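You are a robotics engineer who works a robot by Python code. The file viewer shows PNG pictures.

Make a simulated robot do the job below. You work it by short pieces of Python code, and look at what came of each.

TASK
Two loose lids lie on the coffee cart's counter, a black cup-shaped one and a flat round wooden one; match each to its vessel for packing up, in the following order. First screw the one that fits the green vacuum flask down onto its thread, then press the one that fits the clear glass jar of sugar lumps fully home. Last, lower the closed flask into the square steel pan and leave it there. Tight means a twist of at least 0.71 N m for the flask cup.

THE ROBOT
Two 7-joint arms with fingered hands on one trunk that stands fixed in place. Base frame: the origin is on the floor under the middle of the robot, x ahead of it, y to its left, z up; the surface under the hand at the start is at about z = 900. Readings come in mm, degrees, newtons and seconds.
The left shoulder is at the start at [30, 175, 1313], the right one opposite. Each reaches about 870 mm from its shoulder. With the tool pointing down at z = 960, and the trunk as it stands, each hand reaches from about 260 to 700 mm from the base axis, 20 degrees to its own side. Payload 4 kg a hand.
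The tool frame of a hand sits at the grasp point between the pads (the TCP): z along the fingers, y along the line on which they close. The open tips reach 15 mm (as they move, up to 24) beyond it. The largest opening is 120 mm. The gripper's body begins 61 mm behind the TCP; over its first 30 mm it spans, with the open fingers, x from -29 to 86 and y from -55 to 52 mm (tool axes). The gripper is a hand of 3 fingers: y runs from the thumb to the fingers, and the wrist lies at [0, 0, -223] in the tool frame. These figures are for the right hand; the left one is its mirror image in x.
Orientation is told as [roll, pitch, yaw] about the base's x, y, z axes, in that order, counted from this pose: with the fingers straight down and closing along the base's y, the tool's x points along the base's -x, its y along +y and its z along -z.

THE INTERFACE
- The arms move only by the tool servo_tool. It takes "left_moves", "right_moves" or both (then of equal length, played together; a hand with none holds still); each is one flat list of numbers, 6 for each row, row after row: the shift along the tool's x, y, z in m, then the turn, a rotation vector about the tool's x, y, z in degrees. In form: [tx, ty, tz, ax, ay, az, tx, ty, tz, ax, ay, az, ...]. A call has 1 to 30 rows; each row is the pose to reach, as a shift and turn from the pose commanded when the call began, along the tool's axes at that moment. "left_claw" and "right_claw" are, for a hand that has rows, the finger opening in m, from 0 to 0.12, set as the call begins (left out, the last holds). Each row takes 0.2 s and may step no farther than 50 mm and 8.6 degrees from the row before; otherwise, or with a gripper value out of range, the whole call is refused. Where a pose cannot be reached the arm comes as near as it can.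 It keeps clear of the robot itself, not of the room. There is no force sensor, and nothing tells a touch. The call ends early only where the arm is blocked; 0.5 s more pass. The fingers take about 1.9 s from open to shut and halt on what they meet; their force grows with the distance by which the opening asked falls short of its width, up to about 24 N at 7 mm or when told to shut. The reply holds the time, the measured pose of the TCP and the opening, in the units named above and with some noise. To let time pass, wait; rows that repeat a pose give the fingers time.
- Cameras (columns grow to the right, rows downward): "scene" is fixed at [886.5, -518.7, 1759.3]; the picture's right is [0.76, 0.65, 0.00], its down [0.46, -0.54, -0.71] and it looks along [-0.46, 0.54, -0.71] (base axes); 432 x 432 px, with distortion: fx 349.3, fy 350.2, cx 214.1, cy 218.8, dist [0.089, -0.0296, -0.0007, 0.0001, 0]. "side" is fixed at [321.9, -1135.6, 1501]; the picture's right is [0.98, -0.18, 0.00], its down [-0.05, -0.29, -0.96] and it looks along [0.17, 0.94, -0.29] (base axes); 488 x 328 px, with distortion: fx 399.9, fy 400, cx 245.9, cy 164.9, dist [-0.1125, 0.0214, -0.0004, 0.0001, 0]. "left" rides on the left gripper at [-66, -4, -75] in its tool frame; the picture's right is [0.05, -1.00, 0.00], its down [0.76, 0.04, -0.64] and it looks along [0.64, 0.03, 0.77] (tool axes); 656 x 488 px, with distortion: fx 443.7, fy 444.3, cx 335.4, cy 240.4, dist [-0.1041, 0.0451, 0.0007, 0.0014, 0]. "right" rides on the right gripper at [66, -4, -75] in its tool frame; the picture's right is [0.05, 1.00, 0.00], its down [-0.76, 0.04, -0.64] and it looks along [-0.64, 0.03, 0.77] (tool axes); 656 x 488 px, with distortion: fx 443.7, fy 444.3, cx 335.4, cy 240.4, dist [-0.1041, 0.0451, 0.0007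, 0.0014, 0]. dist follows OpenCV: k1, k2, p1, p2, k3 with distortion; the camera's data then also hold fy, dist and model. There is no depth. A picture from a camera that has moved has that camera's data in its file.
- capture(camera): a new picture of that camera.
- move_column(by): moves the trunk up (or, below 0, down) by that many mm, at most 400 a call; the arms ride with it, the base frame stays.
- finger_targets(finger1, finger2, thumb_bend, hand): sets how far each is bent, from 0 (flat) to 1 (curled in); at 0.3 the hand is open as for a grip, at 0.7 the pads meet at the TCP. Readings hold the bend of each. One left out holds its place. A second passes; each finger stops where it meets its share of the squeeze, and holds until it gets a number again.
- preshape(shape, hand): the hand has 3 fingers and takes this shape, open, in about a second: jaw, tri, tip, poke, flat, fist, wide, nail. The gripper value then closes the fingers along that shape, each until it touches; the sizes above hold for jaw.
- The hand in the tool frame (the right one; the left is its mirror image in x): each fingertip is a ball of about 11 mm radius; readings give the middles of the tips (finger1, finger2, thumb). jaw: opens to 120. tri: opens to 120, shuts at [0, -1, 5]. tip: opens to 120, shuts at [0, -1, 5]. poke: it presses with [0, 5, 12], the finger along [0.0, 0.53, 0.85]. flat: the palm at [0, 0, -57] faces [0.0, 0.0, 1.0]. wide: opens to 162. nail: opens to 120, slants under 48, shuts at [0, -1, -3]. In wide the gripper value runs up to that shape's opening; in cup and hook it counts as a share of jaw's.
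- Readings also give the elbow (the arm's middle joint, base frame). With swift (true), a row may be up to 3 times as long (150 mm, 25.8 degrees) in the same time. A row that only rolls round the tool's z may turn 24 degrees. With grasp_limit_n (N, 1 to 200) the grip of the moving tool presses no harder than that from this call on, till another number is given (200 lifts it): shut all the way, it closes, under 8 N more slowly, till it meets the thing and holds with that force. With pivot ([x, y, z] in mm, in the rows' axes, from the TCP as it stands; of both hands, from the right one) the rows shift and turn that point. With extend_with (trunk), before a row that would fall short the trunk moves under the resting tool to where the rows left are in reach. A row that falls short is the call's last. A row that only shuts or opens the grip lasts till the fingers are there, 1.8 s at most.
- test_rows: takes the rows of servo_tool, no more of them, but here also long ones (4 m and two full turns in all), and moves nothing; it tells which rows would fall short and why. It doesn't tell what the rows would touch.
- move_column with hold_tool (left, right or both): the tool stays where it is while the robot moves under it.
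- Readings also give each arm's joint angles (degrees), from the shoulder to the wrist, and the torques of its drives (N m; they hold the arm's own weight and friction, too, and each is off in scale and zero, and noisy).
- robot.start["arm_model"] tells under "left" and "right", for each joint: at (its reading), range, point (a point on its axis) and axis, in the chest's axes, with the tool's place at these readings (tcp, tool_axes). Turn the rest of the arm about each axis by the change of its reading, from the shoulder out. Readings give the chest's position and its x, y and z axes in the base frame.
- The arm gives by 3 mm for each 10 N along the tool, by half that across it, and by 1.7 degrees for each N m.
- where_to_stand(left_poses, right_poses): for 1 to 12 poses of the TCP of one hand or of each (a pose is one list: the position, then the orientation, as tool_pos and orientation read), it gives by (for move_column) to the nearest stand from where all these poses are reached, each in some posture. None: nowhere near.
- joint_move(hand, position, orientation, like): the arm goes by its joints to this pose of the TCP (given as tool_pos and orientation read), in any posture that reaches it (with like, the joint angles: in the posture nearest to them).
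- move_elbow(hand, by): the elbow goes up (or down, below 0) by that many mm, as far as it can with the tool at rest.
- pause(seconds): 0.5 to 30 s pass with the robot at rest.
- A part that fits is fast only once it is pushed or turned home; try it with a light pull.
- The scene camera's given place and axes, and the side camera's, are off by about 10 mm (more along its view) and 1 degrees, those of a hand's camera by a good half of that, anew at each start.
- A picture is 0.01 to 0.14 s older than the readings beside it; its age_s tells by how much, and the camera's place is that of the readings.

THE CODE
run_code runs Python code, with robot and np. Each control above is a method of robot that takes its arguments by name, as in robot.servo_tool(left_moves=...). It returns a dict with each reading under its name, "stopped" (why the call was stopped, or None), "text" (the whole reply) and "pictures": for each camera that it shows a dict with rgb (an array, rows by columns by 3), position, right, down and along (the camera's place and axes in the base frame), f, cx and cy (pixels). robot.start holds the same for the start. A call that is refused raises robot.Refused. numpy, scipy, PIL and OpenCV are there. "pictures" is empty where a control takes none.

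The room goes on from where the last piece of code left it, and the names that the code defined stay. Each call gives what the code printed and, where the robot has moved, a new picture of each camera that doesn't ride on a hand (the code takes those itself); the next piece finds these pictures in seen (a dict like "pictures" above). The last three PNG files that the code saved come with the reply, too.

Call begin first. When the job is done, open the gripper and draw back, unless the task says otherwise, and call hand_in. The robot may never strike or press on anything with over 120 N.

Request:
begin()

```text
The code runs in /workdir/runs/start0.
clock: 0.0
left_tool_pos: [505.4, 358.5, 1367.2]
left_orientation: [0.1, 0.0, 0.0]
left_width: 119.9
left_shape: jaw
left_bend: [0.3, 0.3, 0.3]
left_fingertips: [[-15.1, 71.1, 4.7], [14.7, 70.8, 4.9], [0.1, -71.7, 2.8]]
left_joint angles: [4.3, 25.3, -7.9, 64.7, -16.3, 86.3, 79.1]
left_joint torques: [-4.56, -19.34, 3.42, -8.4, -0.11, 0.03, 0.01]
left_elbow: [203.3, 290.4, 1576.3]
right_tool_pos: [496.8, -77.6, 1301.5]
right_orientation: [0.0, 0.0, 0.0]
right_width: 120.0
right_shape: jaw
right_bend: [0.3, 0.3, 0.3]
right_fingertips: [[16.3, 70.1, 5.1], [-14.9, 69.9, 5.0], [-0.5, -72.6, 3.2]]
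right_joint angles: [-22.8, 31.0, -4.9, 85.1, -17.4, 71.3, -64.9]
right_joint torques: [-2.79, -10.07, 2.83, -5.62, 0.11, 0.08, -0.2]
right_elbow: [216.6, -192.8, 1591.3]
trunk travel left (down, up): [-375.0, 165.0]
chest position: [-0.5, -0.3, 1312.9]
chest axes: [[1.0, 0.0, -0.0004], [0.0, 1.0, 0.0], [0.0004, 0.0, 1.0]]
at 0 s; pictures: scene, side
```

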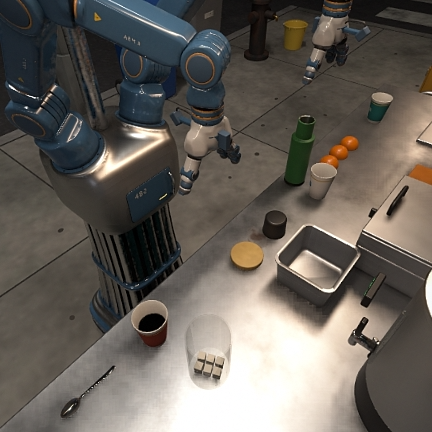

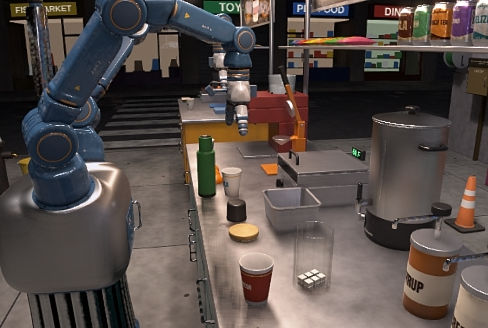

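```python
import cv2, json
from PIL import Image
print(robot.start.keys())
print(json.dumps(robot.start['arm_model'],default=str)[:3500])
pics={}
for c in ['scene','side','left','right']:
    r=robot.capture(camera=c)
    p=r['pictures'][c]
    pics[c]=p
    print(c,{k:v for k,v in p.items() if k!='rgb'})
def save(rgb,name,s=1):
    im=Image.fromarray(np.asarray(rgb).astype(np.uint8))
    if s!=1: im=im.resize((int(im.width*s),int(im.height*s)),Image.LANCZOS)
    im.save(name)
save(pics['scene']['rgb'],'scene0.png',2.5)
save(pics['left']['rgb'],'left0.png',1.5)
save(pics['right']['rgb'],'right0.png',1.5)
```

```text
dict_keys(['stopped', 'text', 'clock', 'left_tool_pos', 'left_orientation', 'left_width', 'left_shape', 'left_bend', 'left_fingertips', 'left_joint angles', 'left_joint torques', 'left_elbow', 'right_tool_pos', 'right_orientation', 'right_width', 'right_shape', 'right_bend', 'right_fingertips', 'right_joint angles', 'right_joint torques', 'right_elbow', 'trunk travel left (down, up)', 'chest position', 'chest axes', 'pictures', 'arm_model'])
{"left": {"at": [4.34, 25.32, -7.93, 64.69, -16.3, 86.26, 79.11], "range": [[-129.0, 129.0], [-84.0, 118.0], [-147.0, 147.0], [2.0, 147.0], [-164.0, 164.0], [-115.0, 115.0], [-172.0, 172.0]], "point": [[29.5, 120.1, -150.1], [29.5, 174.9, 0.2], [72.0, 208.9, 83.9], [203.1, 289.9, 262.3], [299.7, 318.8, 290.4], [504.4, 358.2, 276.9], [504.4, 358.2, 206.9]], "axis": [[-0.0004, 0.3429, 0.9394], [-0.0756, 0.9367, -0.3419], [-0.4262, -0.3403, -0.8382], [-0.1992, 0.9391, -0.28], [-0.9799, -0.1885, 0.0648], [-0.1889, 0.982, 0.0], [-0.0004, -0.0001, 1.0]], "slides": [false, false, false, false, false, false, false], "tcp": [504.5, 358.2, 54.3], "tool_axes": [[-1.0, 0.0, -0.0004], [0.0, 1.0, 0.0001], [0.0004, 0.0001, -1.0]]}, "right":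 {"at": [-22.77, 31.01, -4.94, 85.15, -17.4, 71.29, -64.92], "range": [[-129.0, 129.0], [-84.0, 118.0], [-147.0, 147.0], [2.0, 147.0], [-164.0, 164.0], [-115.0, 115.0], [-172.0, 172.0]], "point": [[29.5, -120.2, -150.1], [29.5, -175.1, 0.2], [76.9, -185.7, 87.4], [217.0, -195.7, 276.7], [315.9, -161.3, 277.7], [495.1, -77.5, 210.8], [495.2, -77.5, 140.8]], "axis": [[0.0004, 0.3429, -0.9394], [-0.3871, 0.8662, 0.3161], [0.4748, -0.1066, 0.8737], [-0.3176, 0.905, 0.283], [0.8581, 0.4014, -0.3204], [-0.4238, 0.9058, -0.0002], [0.0005, 0.0, -1.0]], "slides": [false, false, false, false, false, false, false], "tcp": [495.2, -77.5, -11.8], "tool_axes": [[-1.0, 0.0001, -0.0005], [0.0001, 1.0, 0.0], [0.0005, 0.0, -1.0]]}}
scene {'position': array([ 886.5, -518.7, 1759.3]), 'right': array([0.7636, 0.6457, 0.    ]), 'down': array([ 0.4553, -0.5384, -0.709 ]), 'along': array([-0.4578,  0.5414, -0.7052]), 'f': 349.3, 'cx': 214.1, 'cy': 218.8, 'fy': 350.2, 'dist': array([ 0.089 , -0.0296, -0.0007,  0.0001,  0.    ]), 'model': 'radial', 'age_s': 0.052}
side {'position': array([  321.9, -1135.6,  1501. ]), 'right': array([ 0.9843, -0.1766,  0.    ]), 'down': array([-0.0514, -0.2866, -0.9567]), 'along': array([ 0.169 ,  0.9416, -0.2911]), 'f': 399.9, 'cx': 245.9, 'cy': 164.9, 'fy': 400.0, 'dist': array([-1.125e-01,  2.140e-02, -4.000e-04,  1.000e-04,  0.000e+00]), 'model': 'radial', 'age_s': 0.1}
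left {'position': array([ 572.5,  355.1, 1442.3]), 'right': array([-5.380e-02, -9.985e-01, -6.000e-04]), 'down': array([-0.7638,  0.0407,  0.6442]), 'along': array([-0.6432,  0.0351, -0.7648]), 'f': 443.7, 'cx': 335.4, 'cy': 240.4, 'fy': 444.3, 'dist': array([-0.1041,  0.0451,  0.0007,  0.0014,  0.    ]), 'model': 'radial', 'age_s': 0.039}
right {'position': array([ 427.7,  -82.3, 1375.9]), 'right': array([-5.520e-02,  9.984e-01, -9.000e-04]), 'down': array([0.765 , 0.0429, 0.6427]), 'along': array([ 0.6418,  0.0348, -0.7661]), 'f': 443.7, 'cx': 335.4, 'cy': 240.4, 'fy': 444.3, 'dist': array([-0.1041,  0.0451,  0.0007,  0.0014,  0.    ]), 'model': 'radial', 'age_s': 0.049}
at 0 s; pictures: scene0.png, left0.png, right0.png
```

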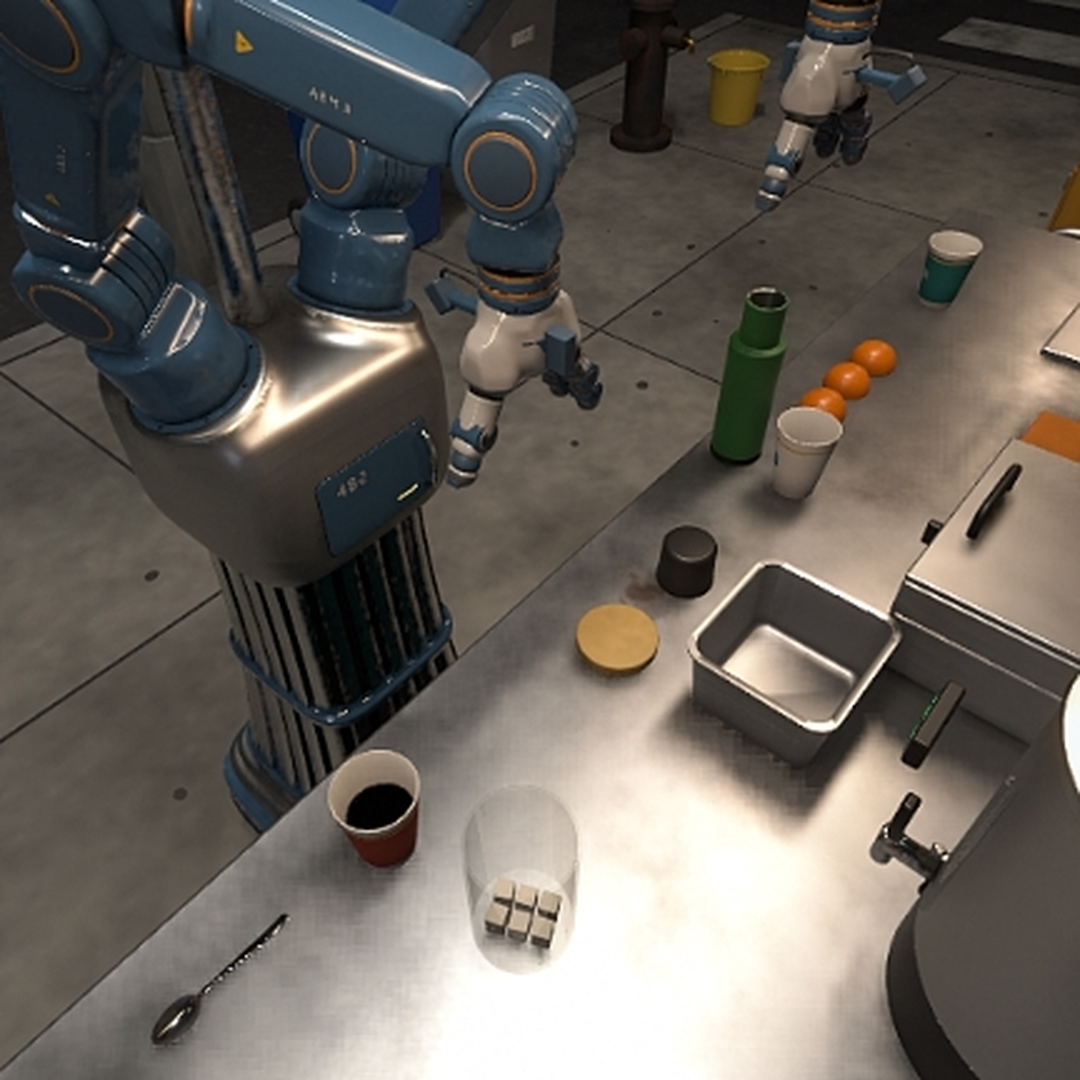

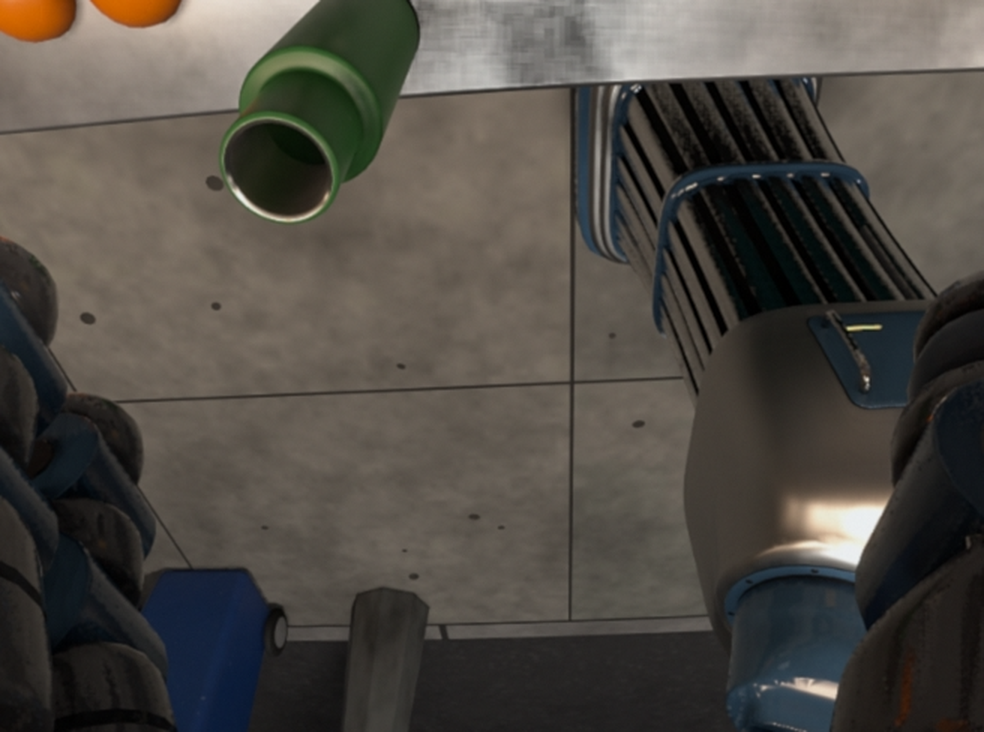

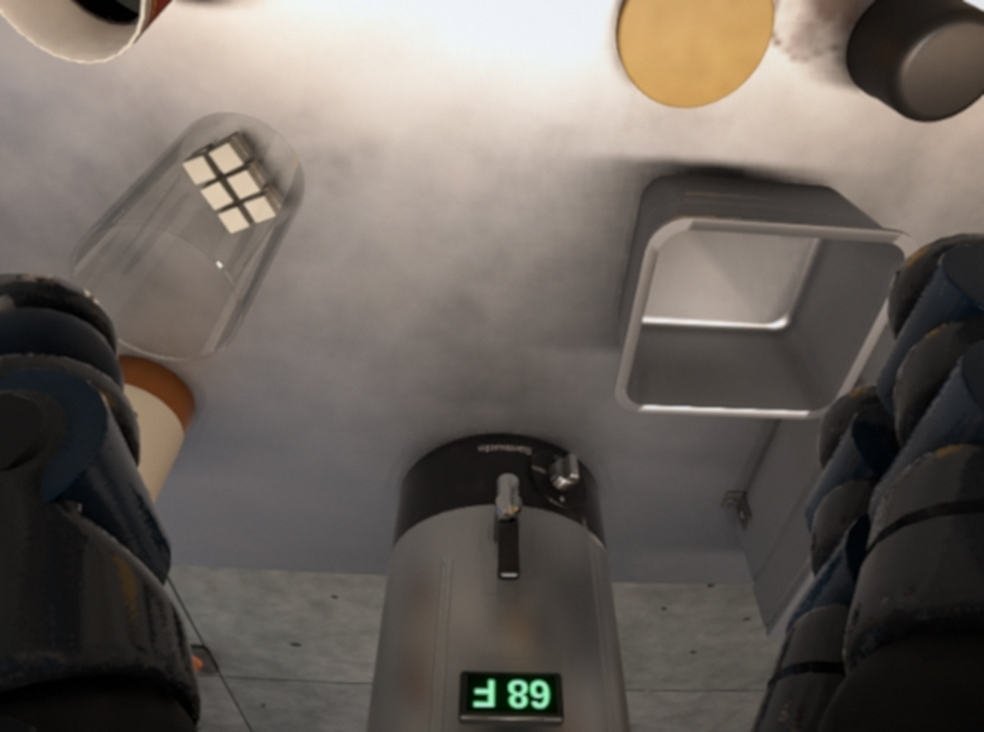

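```python
from scipy.spatial.transform import Rotation as Rot
import time
def K(p): return np.array([[p['f'],0,p['cx']],[0,p.get('fy',p['f']),p['cy']],[0,0,1.]])
def CR(p): return np.array([p['right'],p['down'],p['along']],float).T
def ray(p,u,v):
    x=cv2.undistortPoints(np.array([[[u,v]]],float),K(p),np.array(p['dist'],float))[0,0]
    d=CR(p)@np.array([x[0],x[1],1.]); return np.array(p['position'],float),d/np.linalg.norm(d)
def onz(p,u,v,z):
    o,d=ray(p,u,v); return o+d*(z-o[2])/d[2]
def proj(p,P):
    P=np.atleast_2d(np.array(P,float)); c=(P-np.array(p['position']))@CR(p)
    uv,_=cv2.projectPoints(c,np.zeros(3),np.zeros(3),K(p),np.array(p['dist'],float)); return uv[:,0,:]
def tri(obs):
    A=np.zeros((3,3));b=np.zeros(3);rs=[ray(*o) for o in obs]
    for o,d in rs:
        M=np.eye(3)-np.outer(d,d);A+=M;b+=M@o
    P=np.linalg.solve(A,b)
    return P,[round(float(np.linalg.norm(np.cross(P-o,d))),1) for o,d in rs]
np.set_printoptions(precision=1,suppress=True)
S,D,L,R=pics['scene'],pics['side'],pics['left'],pics['right']
print('flask top',tri([(S,767/2.5,298/2.5),(D,206,137),(L,279/1.5,168/1.5)]))
print('cup top',tri([(S,689/2.5,545/2.5),(D,236.5,202),(R,945/1.5,72/1.5)]))
print('wood top',tri([(S,617/2.5,635/2.5),(D,244,231),(R,696/1.5,35/1.5)]))
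print('jar top',tri([(S,521/2.5,838/2.5),(D,315,228),(R,153/1.5,290/1.5)]))
print('sugar',tri([(S,523/2.5,908/2.5),(D,312,277),(R,232/1.5,186/1.5)]))
print('flask base',onz(S,736/2.5,447/2.5,900),onz(D,207,193,900))
print('white cup top',tri([(S,809/2.5,426/2.5),(D,232,171)]))
print('red cup top',tri([(S,375/2.5,793/2.5),(D,257,262)]))
for uv in [(770,562),(900,625),(822,732),(688,645)]: print('pan',onz(S,uv[0]/2.5,uv[1]/2.5,1000))
for uv in [(660,222),(910,232),(820,415),(620,410)]: print('panR',onz(R,uv[0]/1.5,uv[1]/1.5,1000))
for uv in [(823,400),(846,381),(873,358)]: print('orange',onz(S,uv[0]/2.5,uv[1]/2.5,930))
for uv in [(0,1068),(460,660),(700,440)]: print('edge',onz(S,uv[0]/2.5,uv[1]/2.5,900))
save(D['rgb'],'side0.png',2.5)
```

```text
flask top (array([ 443.1,  475.2, 1149.2]), [23.4, 16.7, 8.8])
cup top (array([526.1, 209.3, 955.1]), [16.8, 9.4, 8.4])
wood top (array([526.2,  56.9, 914.4]), [17.7, 11.6, 7.9])
jar top (array([ 650.3, -267.3, 1063.1]), [10.0, 6.8, 6.7])
sugar (array([ 650.7, -266.6,  921.5]), [11.6, 8.1, 6.2])
flask base [425.8 513.  900. ] [438.4 438.3 900. ]
white cup top (array([542.6, 496.5, 985.9]), [16.8, 16.8])
red cup top (array([ 495.5, -291. ,  994.9]), [7.0, 7.0])
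pan [ 626.1  227.3 1000. ]
pan [ 784.1  233.  1000. ]
pan [ 784.1   49.4 1000. ]
pan [ 621.3   56.2 1000. ]
panR [ 622.9   27.5 1000. ]
panR [ 618.1  194.1 1000. ]
panR [ 785.5  193.8 1000. ]
panR [ 788.1   29.6 1000. ]
orange [484.8 668.3 930. ]
orange [488.5 739.3 930. ]
orange [492.  829.1 930. ]
edge [ 385.9 -630.3  900. ]
edge [385.1 -69.4 900. ]
edge [373.2 492.2 900. ]
at 0 s; pictures: side0.png
```

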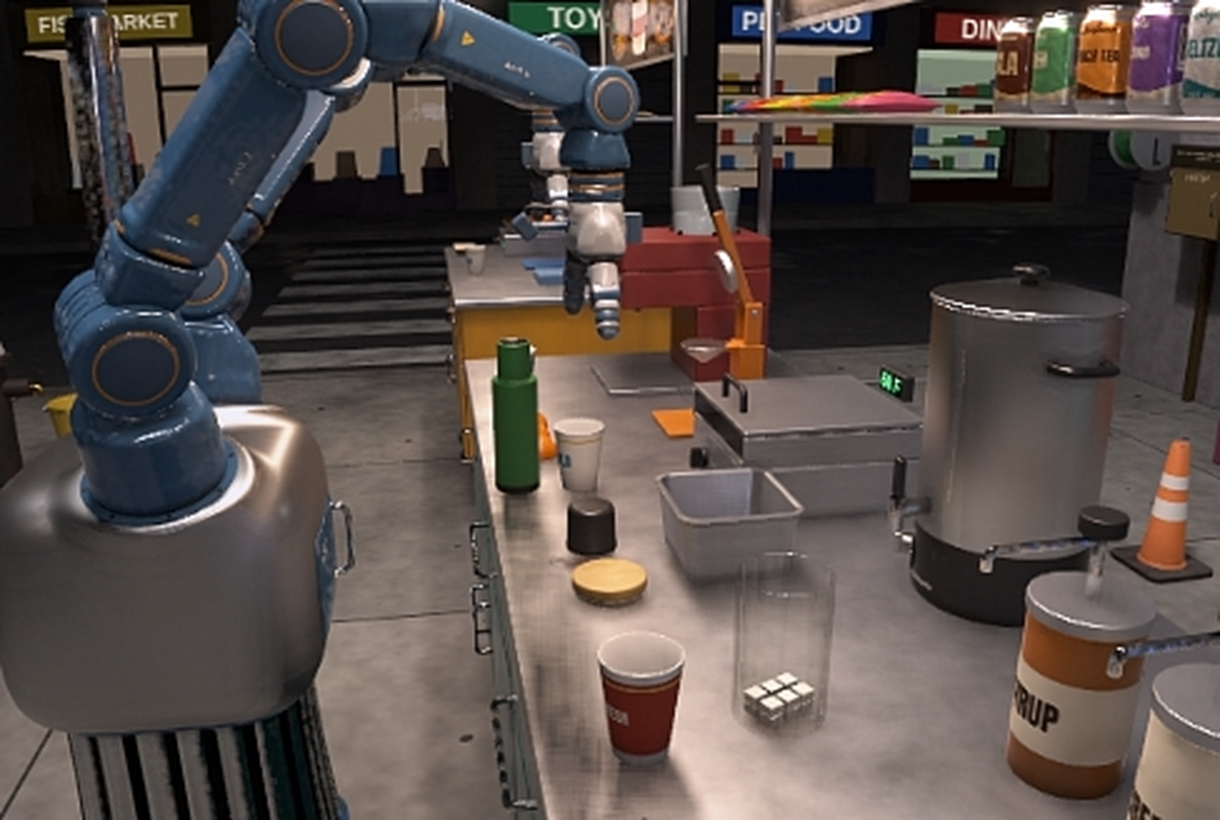

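```python
R0=np.diag([-1.,1,-1])
def o2R(o): return Rot.from_euler('xyz',o,degrees=True).as_matrix()@R0
def R2o(Rm): return Rot.from_matrix(Rm@R0.T).as_euler('xyz',degrees=True)
def Rz(a): return Rot.from_euler('z',a,degrees=True).as_matrix()
def Ry(a): return Rot.from_euler('y',a,degrees=True).as_matrix()
def Rx(a): return Rot.from_euler('x',a,degrees=True).as_matrix()
AM=robot.start['arm_model']
def fk(h,q,chest=np.array([0,0,1313.]),full=False):
    m=AM[h]; Rm=np.eye(3); t=np.zeros(3); pts=[];axs=[]
    for i in range(7):
        a=np.array(m['axis'][i]);a/=np.linalg.norm(a);p=np.array(m['point'][i])
        pts.append(Rm@p+t+chest);axs.append(Rm@a)
        Ri=Rot.from_rotvec(a*np.radians(q[i]-m['at'][i])).as_matrix()
        t=Rm@(p-Ri@p)+t; Rm=Rm@Ri
    P=Rm@np.array(m['tcp'])+t+chest; RR=Rm@np.array(m['tool_axes']).T
    return (P,RR,np.array(pts),np.array(axs)) if full else (P,RR)
last=robot.capture(camera='right')
print(last['text'])
cmd={h:(np.array(robot.start[h+'_tool_pos'],float),o2R([0,0,0])) for h in ['left','right']}
def meas(h,r=None):
    r=r or last
    return np.array(r[h+'_tool_pos'],float),o2R(r[h+'_orientation'])
def rows_for(h,wps,step=25,astep=6,n=None):
    P0,Rr0=cmd[h]; rows=[];Pp,Rp=P0,Rr0
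    for P,Rm in wps:
        P=np.array(P,float); rv=Rot.from_matrix(Rp.T@Rm).as_rotvec()
        k=n or max(1,int(np.ceil(max(np.linalg.norm(P-Pp)/step,np.degrees(np.linalg.norm(rv))/astep))))
        for i in range(1,k+1):
            rows.append((Pp+(P-Pp)*i/k,Rp@Rot.from_rotvec(rv*i/k).as_matrix()))
        Pp,Rp=P,Rm
    return rows
def flat(h,rows):
    P0,Rr0=cmd[h];out=[]
    for P,Rm in rows:
        out+=list(Rr0.T@(P-P0)/1000)+list(Rot.from_matrix(Rr0.T@Rm).as_rotvec(degrees=True))
    return [float(x) for x in out]
def show(h,r=None):
    r=r or last
    P,Rm=meas(h,r)
    print(h,'t',r['clock'],'pos',P,'ori',r[h+'_orientation'],'w',r[h+'_width'],'err',P-cmd[h][0],'rot',np.round(Rot.from_matrix(Rm@cmd[h][1].T).as_rotvec(degrees=True),2).tolist(),'q',r[h+'_joint angles'],'tau',r[h+'_joint torques'],'stop',r.get('stopped'))
def go(h,wps,claw=None,step=25,astep=6,n=None,quiet=False,**kw):
    global last
    if isinstance(wps,tuple): wps=[wps]
    rows=rows_for(h,wps,step,astep,n)
    while rows:
        ch,rows=rows[:30],rows[30:]
        a={h+'_moves':flat(h,ch)}
        if claw is not None: a[h+'_claw']=claw/1000
        last=robot.servo_tool(**a,**kw)
        cmd[h]=ch[-1]
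        if last.get('stopped'):
            print('STOPPED',last['text']); cmd[h]=meas(h); return False
    if not quiet: show(h)
    return True
def test(h,wps):
    if isinstance(wps,tuple): wps=[wps]
    r=robot.test_rows(**{h+'_moves':flat(h,[(np.array(P,float),Rm) for P,Rm in wps])}); print(r['text'][:900]); return r
views=[]
def snap(cam,name=None,s=1.5):
    r=robot.capture(camera=cam); p=r['pictures'][cam]; p['cam']=cam
    if cam in('left','right'):
        p['tool']=meas(cam,r) if cam+'_tool_pos' in r else meas(cam); p['cmd']=cmd[cam]
    views.append(p); p['id']=len(views)-1
    if name: save(p['rgb'],name,s)
    return p
print(last.keys())
test('right',([400,100,1250],o2R([0,15,0])))
```

```text
taken
dict_keys(['stopped', 'text', 'taken', 'pictures'])
every row is in reach
right fingertips at the last pose, as now bent (base frame): [[383.0, 170.0, 1249.0], [412.0, 170.0, 1241.0], [398.0, 28.0, 1247.0]]
at 0 s; pictures: scene, side
```

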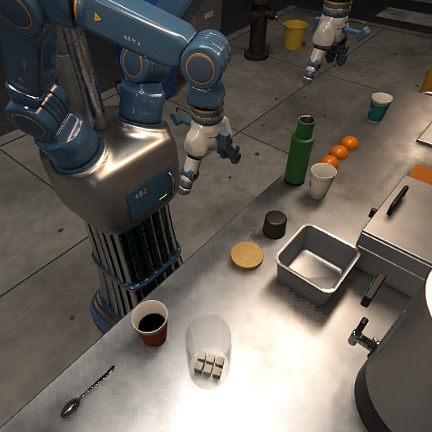

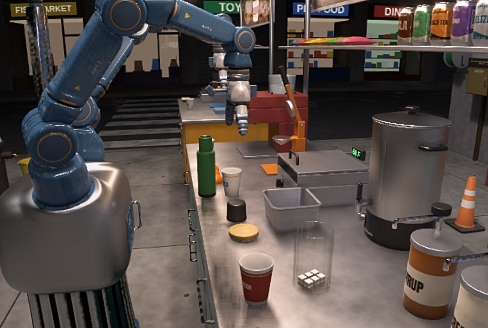

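```python
def rd(n=1):
    global last
    out=[]
    for i in range(n):
        last=robot.pause(seconds=0.5); out.append(last)
    return out
rs=rd(6)
for h in ['left','right']:
    A=np.array([r[h+'_tool_pos']+r[h+'_orientation'] if isinstance(r[h+'_tool_pos'],list) else list(r[h+'_tool_pos'])+list(r[h+'_orientation']) for r in rs]);print(h,A.mean(0),np.round(A.std(0),2).tolist())
    T=np.array([r[h+'_joint torques'] for r in rs]);print(np.round(T.mean(0),2).tolist(),np.round(T.std(0),3).tolist())
    cmd[h]=(A.mean(0)[:3],o2R(A.mean(0)[3:]))
    print('fk',fk(h,rs[-1][h+'_joint angles'])[0])
snap('right')
go('right',([400,60,1200],o2R([0,10,0])))
p=snap('right','r1.png');print({k:v for k,v in p.items() if k!='rgb'})
go('right',([500,-60,1200],o2R([0,0,75])))
p=snap('right','r2.png')
```

```text
left [ 505.4  358.5 1367.2    0.1    0.     0. ] [0.0, 0.0, 0.04, 0.0, 0.0, 0.0]
[-4.55, -19.38, 3.32, -8.38, -0.14, 0.04, 0.01] [0.071, 0.102, 0.049, 0.07, 0.021, 0.011, 0.009]
fk [ 504.5  357.7 1367.6]
right [ 496.8  -77.6 1301.5    0.     0.     0. ] [0.0, 0.0, 0.0, 0.0, 0.0, 0.0]
[-2.52, -10.15, 2.92, -5.82, 0.08, 0.03, -0.19] [0.088, 0.063, 0.125, 0.203, 0.009, 0.014, 0.017]
fk [ 495.3  -77.  1301.7]
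right t 5.1 pos [ 398.4   62.8 1199.2] ori [-0.1, 9.8, -0.1] w 120.0 err [-1.6  2.8 -0.8] rot [-0.1, -0.2, -0.08] q [-32.8, 42.2, -0.1, 96.0, -12.6, 61.8, -47.6] tau [-2.02, -10.37, 3.14, -4.77, 0.27, 0.04, -0.21] stop None
{'position': array([ 344.7,   58.5, 1285.3]), 'right': array([-0.1,  1. ,  0. ]), 'down': array([0.9, 0. , 0.5]), 'along': array([ 0.5,  0. , -0.9]), 'f': 443.7, 'cx': 335.4, 'cy': 240.4, 'fy': 444.3, 'dist': array([-0.1,  0. ,  0. ,  0. ,  0. ]), 'model': 'radial', 'age_s': 0.028, 'cam': 'right', 'tool': (array([ 398.4,   62.8, 1199.2]), array([[-1. ,  0. , -0.2],
       [ 0. ,  1. , -0. ],
       [ 0.2, -0. , -1. ]])), 'cmd': (array([ 400.,   60., 1200.]), array([[-1. ,  0. , -0.2],
       [ 0. ,  1. ,  0. ],
       [ 0.2,  0. , -1. ]])), 'id': 1}
right t 8.2 pos [ 500.   -59.1 1197.7] ori [0.0, 0.0, 75.0] w 120.0 err [ 0.   0.9 -2.3] rot [0.0, 0.0, 0.0] q [-8.2, 39.2, 13.1, 92.7, -32.0, 59.9, -127.2] tau [-2.79, -11.45, 4.16, -4.74, 0.03, 0.0, -0.08] stop None
at 8 s; pictures: scene, side, r1.png, r2.png
```

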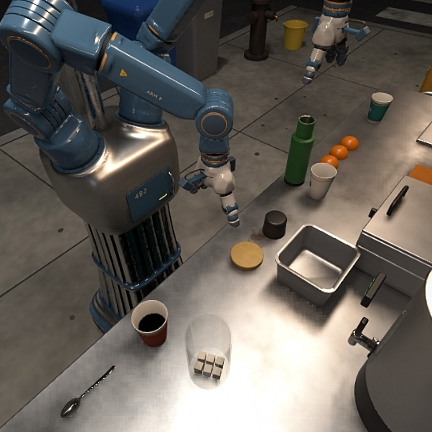

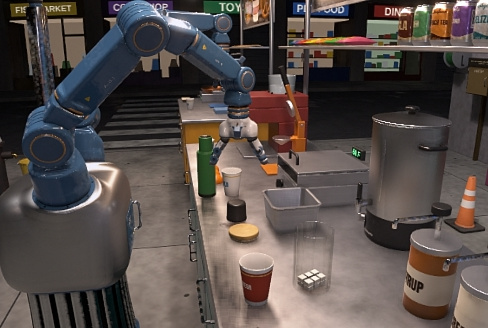

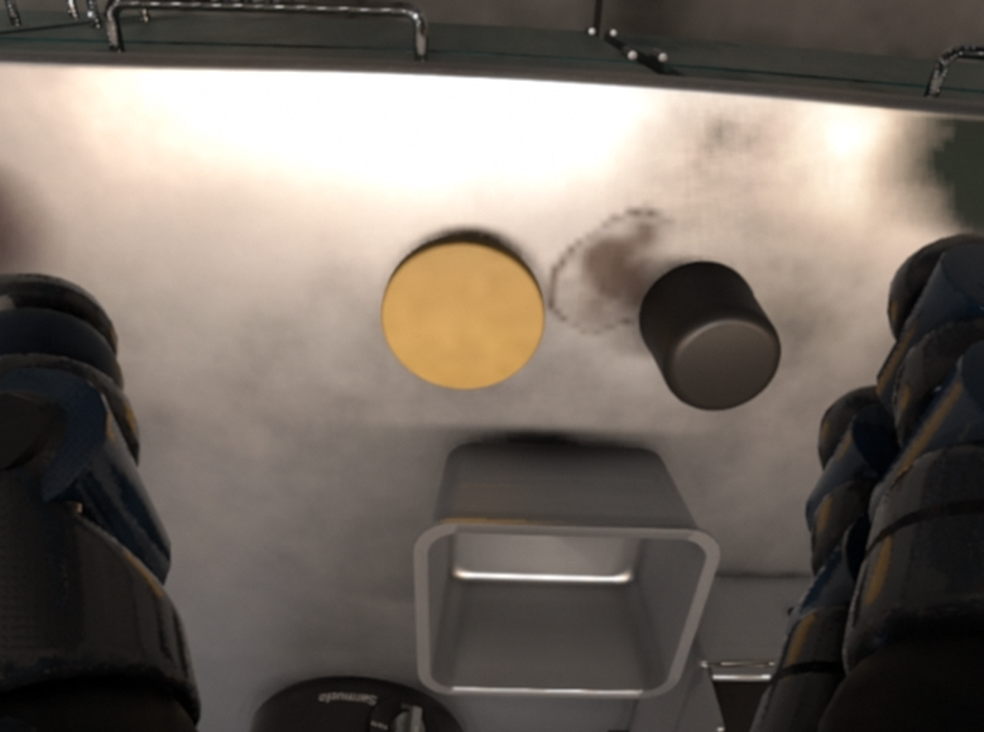

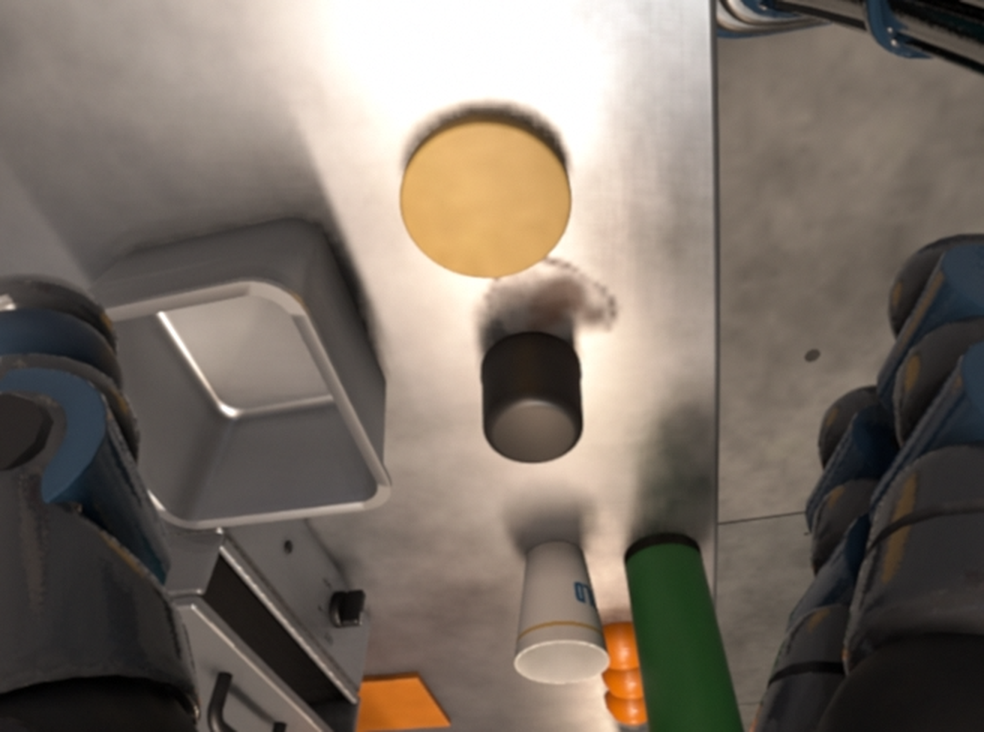

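```python
def camrel(p):
    P,Rm=p['tool'];Pc,Rc=p['cmd']
    print(p['id'],'rel meas',Rm.T@(p['position']-P),'rel cmd',Rc.T@(p['position']-Pc),np.round(Rm.T@p['along'],3).tolist(),np.round(Rc.T@p['along'],3).tolist())
go('right',([520,130,1220],o2R([0,15,-90])))
snap('right','r3.png')
go('right',([560,-60,1250],o2R([0,0,-70])))
snap('right','r4.png')
go('right',([500,-270,1230],o2R([0,5,0])))
snap('right','r5.png')
for p in views: camrel(p)
```

```text
right t 14.8 pos [ 519.7  129.9 1219.1] ori [-0.1, 14.9, -89.8] w 120.0 err [-0.3 -0.1 -0.9] rot [-0.1, 0.1, 0.23] q [-37.9, 53.8, -15.6, 71.3, 9.5, 58.9, 22.9] tau [-2.86, -12.77, 1.73, -5.78, 0.3, -0.11, -0.25] stop None
right t 16.9 pos [ 558.7  -58.4 1249.5] ori [0.0, 0.2, -69.9] w 120.0 err [-1.3  1.6 -0.5] rot [0.19, 0.07, 0.1] q [-29.1, 46.5, -21.2, 70.8, -4.4, 69.6, -4.9] tau [-3.52, -11.78, 1.24, -6.26, 0.03, 0.01, -0.16] stop None
right t 19.9 pos [ 499.3 -268.2 1229. ] ori [0.0, 4.9, -0.2] w 120.0 err [-0.7  1.8 -1. ] rot [-0.0, -0.1, -0.2] q [-1.4, 30.6, -9.1, 86.6, -17.3, 66.9, -88.1] tau [-2.12, -10.43, 3.11, -5.78, 0.14, 0.23, -0.22] stop None
0 rel meas [ 69.1  -4.7 -74.4] rel cmd [ 69.1  -4.7 -74.4] [-0.642, 0.035, 0.766] [-0.642, 0.035, 0.766]
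1 rel meas [ 67.6  -4.5 -75.7] rel cmd [ 69.3  -1.5 -74.4] [-0.642, 0.035, 0.766] [-0.644, 0.033, 0.764]
2 rel meas [ 68.9  -1.5 -77.5] rel cmd [ 68.   -1.2 -75.2] [-0.641, 0.034, 0.767] [-0.641, 0.034, 0.767]
3 rel meas [ 63.7  -5.6 -77.3] rel cmd [ 63.5  -5.9 -76.4] [-0.643, 0.036, 0.765] [-0.644, 0.036, 0.764]
4 rel meas [ 66.3  -5.6 -76.8] rel cmd [ 68.   -6.4 -76.5] [-0.644, 0.036, 0.764] [-0.642, 0.037, 0.766]
5 rel meas [ 66.   -6.2 -75.4] rel cmd [ 66.7  -4.2 -74.3] [-0.642, 0.035, 0.766] [-0.643, 0.033, 0.765]
at 20 s; pictures: scene, side, r3.png, r4.png, r5.png
```

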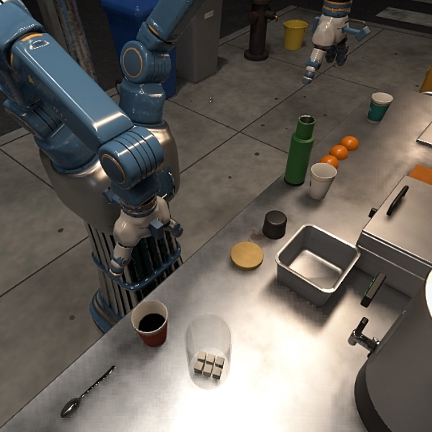

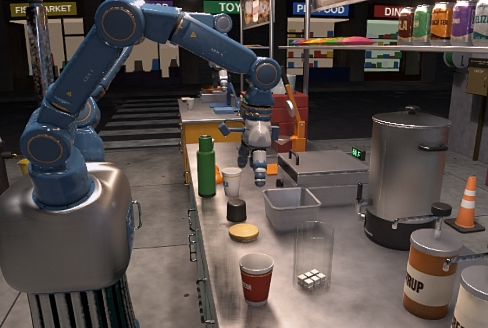

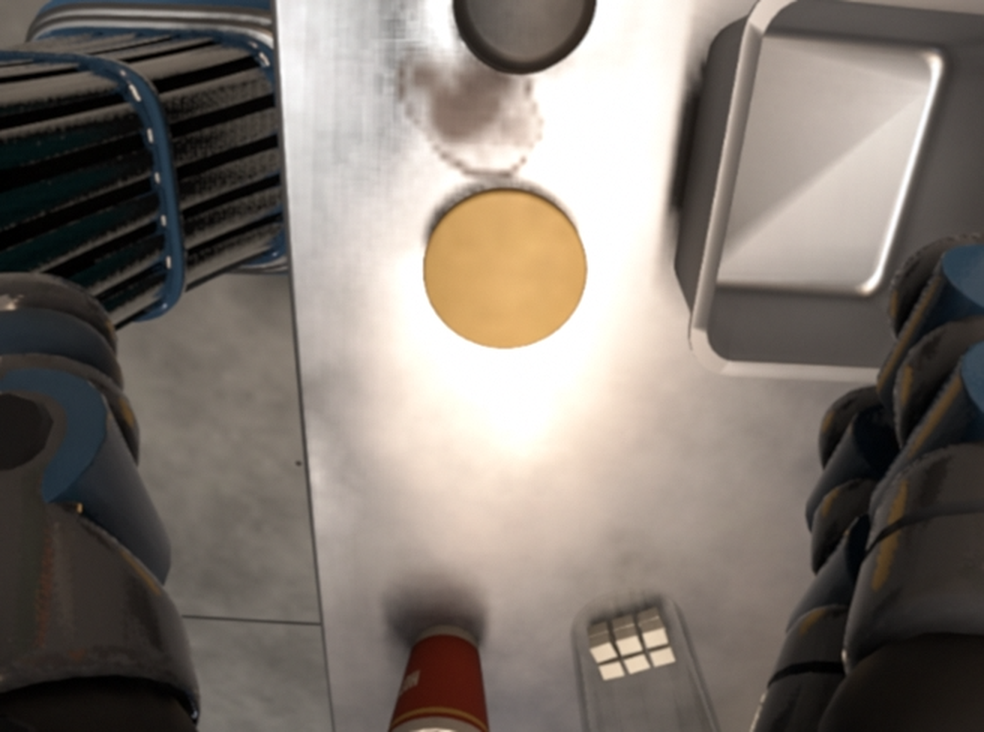

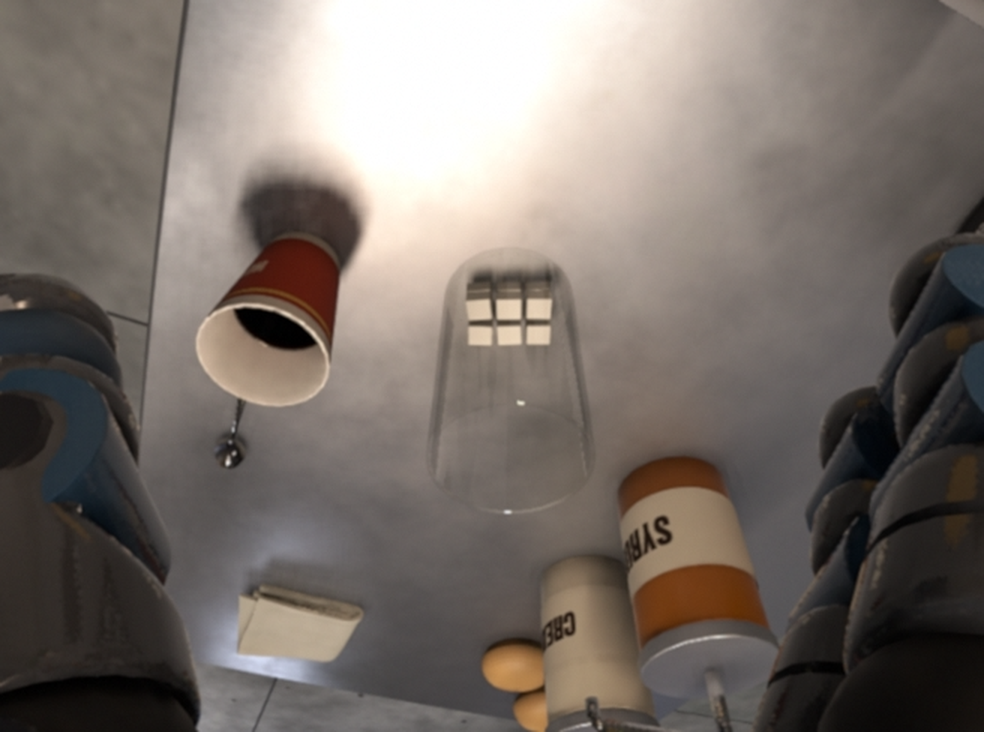

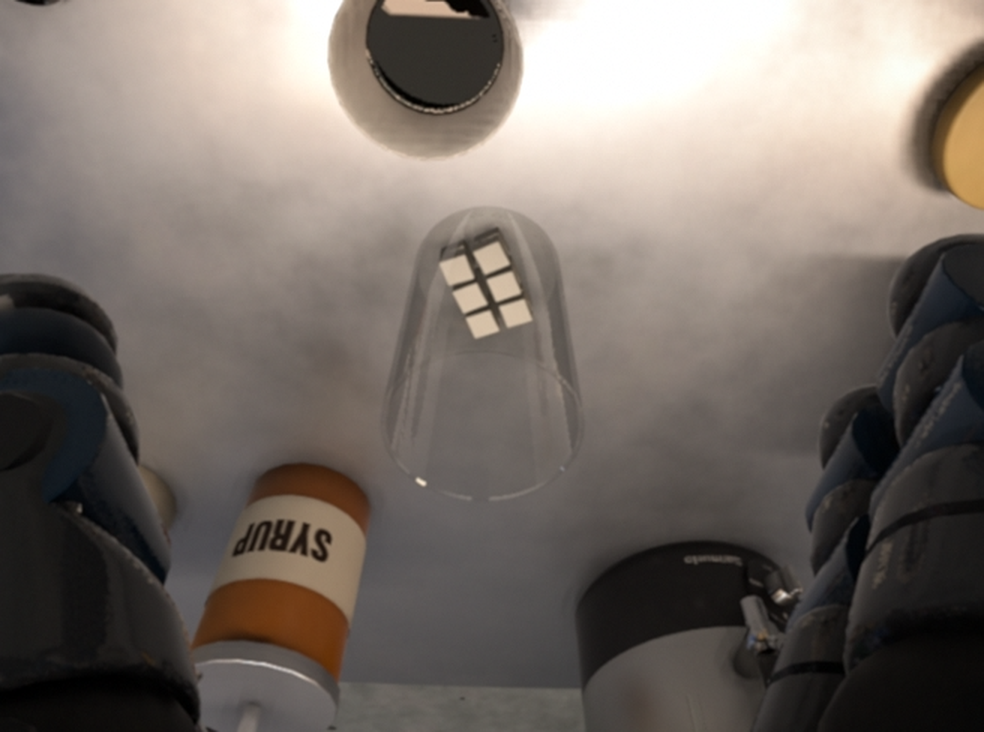

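```python
from scipy.optimize import least_squares
from scipy import ndimage as ndi
def subpix_contour(field,thr,seed,minarea=200):
    # contour of the region field>thr containing seed, subpixel by upsampling
    U=4
    f=cv2.resize(field.astype(np.float32),None,fx=U,fy=U,interpolation=cv2.INTER_CUBIC)
    m=(f>thr).astype(np.uint8); n,lab=cv2.connectedComponents(m)
    l=lab[int(seed[1]*U),int(seed[0]*U)]
    if l==0: return None
    cs,_=cv2.findContours((lab==l).astype(np.uint8),cv2.RETR_EXTERNAL,cv2.CHAIN_APPROX_NONE)
    c=max(cs,key=len)[:,0,:].astype(float)
    c=(c+0.5)/U-0.5
    H,W=field.shape
    return c[(c[:,0]>2)&(c[:,1]>2)&(c[:,0]<W-3)&(c[:,1]<H-3)]
def woodc(p,P=[526,57,915]):
    im=p['rgb'].astype(float); s=proj(p,P)[0]
    f=im[...,0]-im[...,2]
    s=np.clip(s,3,[650,484]); v=np.median(f[int(s[1])-2:int(s[1])+3,int(s[0])-2:int(s[0])+3])
    return subpix_contour(f,(v+15)/2,s)[::12]
wood={i:woodc(views[i]) for i in [0,1,2,3]}
def sugar(p,P=[650,-267,920]):
    im=p['rgb'].astype(float).mean(2); s=proj(p,P)[0].astype(int)
    x0,y0=max(0,s[0]-50),max(0,s[1]-50); sub=im[y0:s[1]+50,x0:s[0]+50]
    thr=np.percentile(sub,99)*0.88
    lab,n=ndi.label(ndi.binary_erosion(sub>thr)); out=[]
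    for l in range(1,n+1):
        a=(lab==l).sum()
        if 30<a<500:
            c=ndi.center_of_mass(lab==l); out.append((c[1]+x0,c[0]+y0,a))
    return np.array(out)
sug={i:sugar(views[i]) for i in [0,3,4,5]}
for i in sug: print(i,sug[i].tolist() if 0 else sug[i], [onz(views[i],u,v,920)[:2] for u,v,a in sug[i]])
def crop(p,c,r,s=4,pts=None,gain=None):
    x0,y0=int(c[0]-r),int(c[1]-r)
    im=np.asarray(Image.fromarray(p['rgb']).crop((x0,y0,x0+2*r,y0+2*r)).resize((2*r*s,2*r*s),Image.BICUBIC)).copy()
    if gain:
        lo,hi=np.percentile(im,[1,99.5]) if gain is True else gain; im=np.clip((im.astype(float)-lo)/(hi-lo)*255,0,255).astype(np.uint8)
    if pts is not None:
        for u,v in pts: cv2.circle(im,(int(round((u-x0+.5)*s-.5)),int(round((v-y0+.5)*s-.5))),1,(255,0,0),-1)
    return im
save(np.hstack([crop(views[i],wood[i].mean(0),70,3,wood[i]) for i in wood]),'c.png')
```

```text
0 [[195.7  77.7 234. ]
 [150.3 105.4 159. ]
 [132.2 113.4 149. ]
 [161.8 122.7 152. ]
 [144.  130.3 148. ]
 [172.8 139.4 138. ]
 [155.3 146.5 133. ]] [array([ 596.3, -219.8]), array([ 628.8, -274.4]), array([ 638.8, -296.8]), array([ 649. , -265.2]), array([ 659. , -287.6]), array([ 669.4, -256. ]), array([ 679.3, -278.4])]
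3 [[436.2 425.   83. ]
 [419.1 430.   81. ]
 [402.1 434.7  76. ]
 [441.  437.7  73. ]
 [424.2 442.2  77. ]
 [407.4 446.8  70. ]] [array([ 669.2, -258.3]), array([ 649. , -267.4]), array([ 628.7, -276.6]), array([ 679.3, -280.9]), array([ 658.9, -289.6]), array([ 638.5, -298.7])]
4 [[339.2 205.7 124. ]
 [358.6 205.5 121. ]
 [320.  206.3  82. ]
 [339.2 223.1 114. ]
 [358.5 223.  108. ]
 [319.9 223.7  95. ]] [array([ 649.4, -263.2]), array([ 669.3, -254.3]), array([ 629.9, -272.3]), array([ 659.3, -285.8]), array([ 679.8, -276.8]), array([ 639. , -295.4])]
5 [[295.1 139.4  75. ]
 [363.9 142.  294. ]
 [327.2 171.8 201. ]
 [303.8 179.9 201. ]
 [335.4 190.5 191. ]
 [312.8 198.5 183. ]
 [343.4 208.6 177. ]
 [321.2 216.  170. ]] [array([ 600.6, -301.8]), array([ 600.2, -237.7]), array([ 632.7, -270.6]), array([ 642.6, -293.2]), array([ 652.9, -261.6]), array([ 663.1, -283.9]), array([ 673.5, -252.4]), array([ 683.4, -274.7])]
at 20 s; pictures: c.png
```

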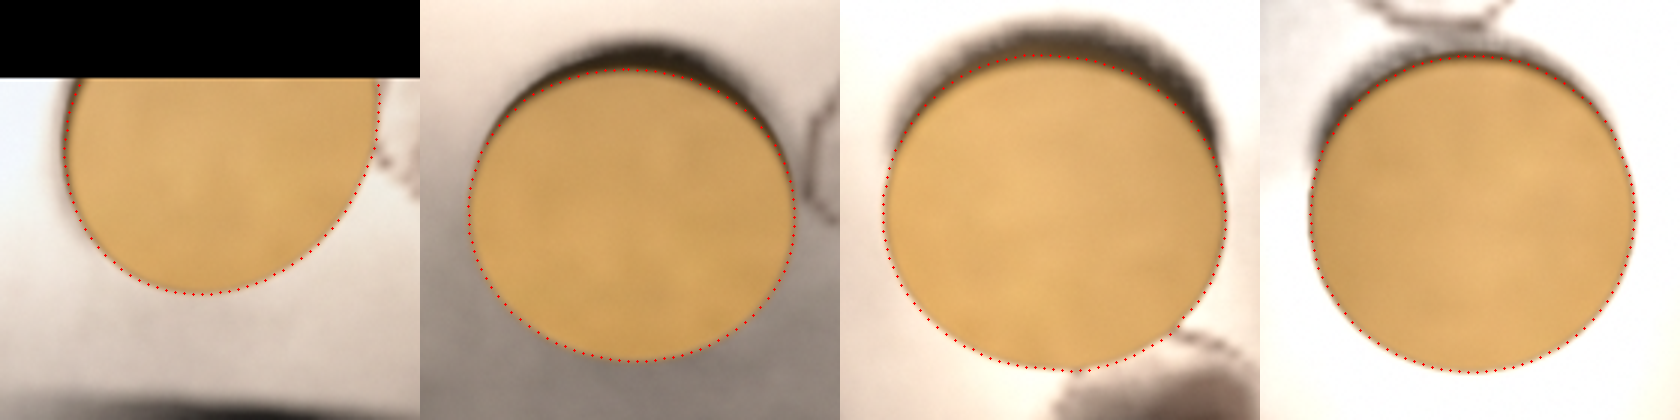

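```python
go('right',([570,-330,1160],o2R([0,0,40])))
snap('right','r6.png')
go('right',([610,-200,1150],o2R([0,0,-65])))
snap('right','r7.png')
go('right',[([520,-100,1150],o2R([0,0,20])),([470,-30,1020],o2R([0,0,60]))])
snap('right','r8.png')
```

```text
right t 21.7 pos [ 567.6 -332.5 1160.1] ori [0.0, 0.1, 40.1] w 120.0 err [-2.4 -2.5  0.1] rot [-0.06, 0.08, 0.1] q [12.8, 43.9, -0.1, 71.0, -22.2, 62.3, -133.1] tau [-3.55, -13.3, 3.02, -5.03, -0.01, 0.01, -0.19] stop None
right t 25.8 pos [ 610.2 -198.9 1149.2] ori [-0.3, 0.1, -65.2] w 120.0 err [ 0.2  1.1 -0.8] rot [-0.04, 0.31, -0.2] q [-10.8, 55.4, -22.3, 63.0, -2.1, 63.2, -25.9] tau [-3.08, -12.97, 1.36, -6.23, 0.14, 0.11, -0.26] stop None
right t 30.6 pos [ 468.   -29.2 1020.8] ori [0.0, 0.1, 59.9] w 120.0 err [-2.   0.8  0.8] rot [-0.09, 0.05, -0.1] q [-14.7, 56.7, -0.3, 100.0, -36.1, 34.1, -103.3] tau [-3.21, -11.7, 2.95, -3.21, 0.07, 0.02, -0.13] stop None
at 31 s; pictures: scene, side, r6.png, r7.png, r8.png
```

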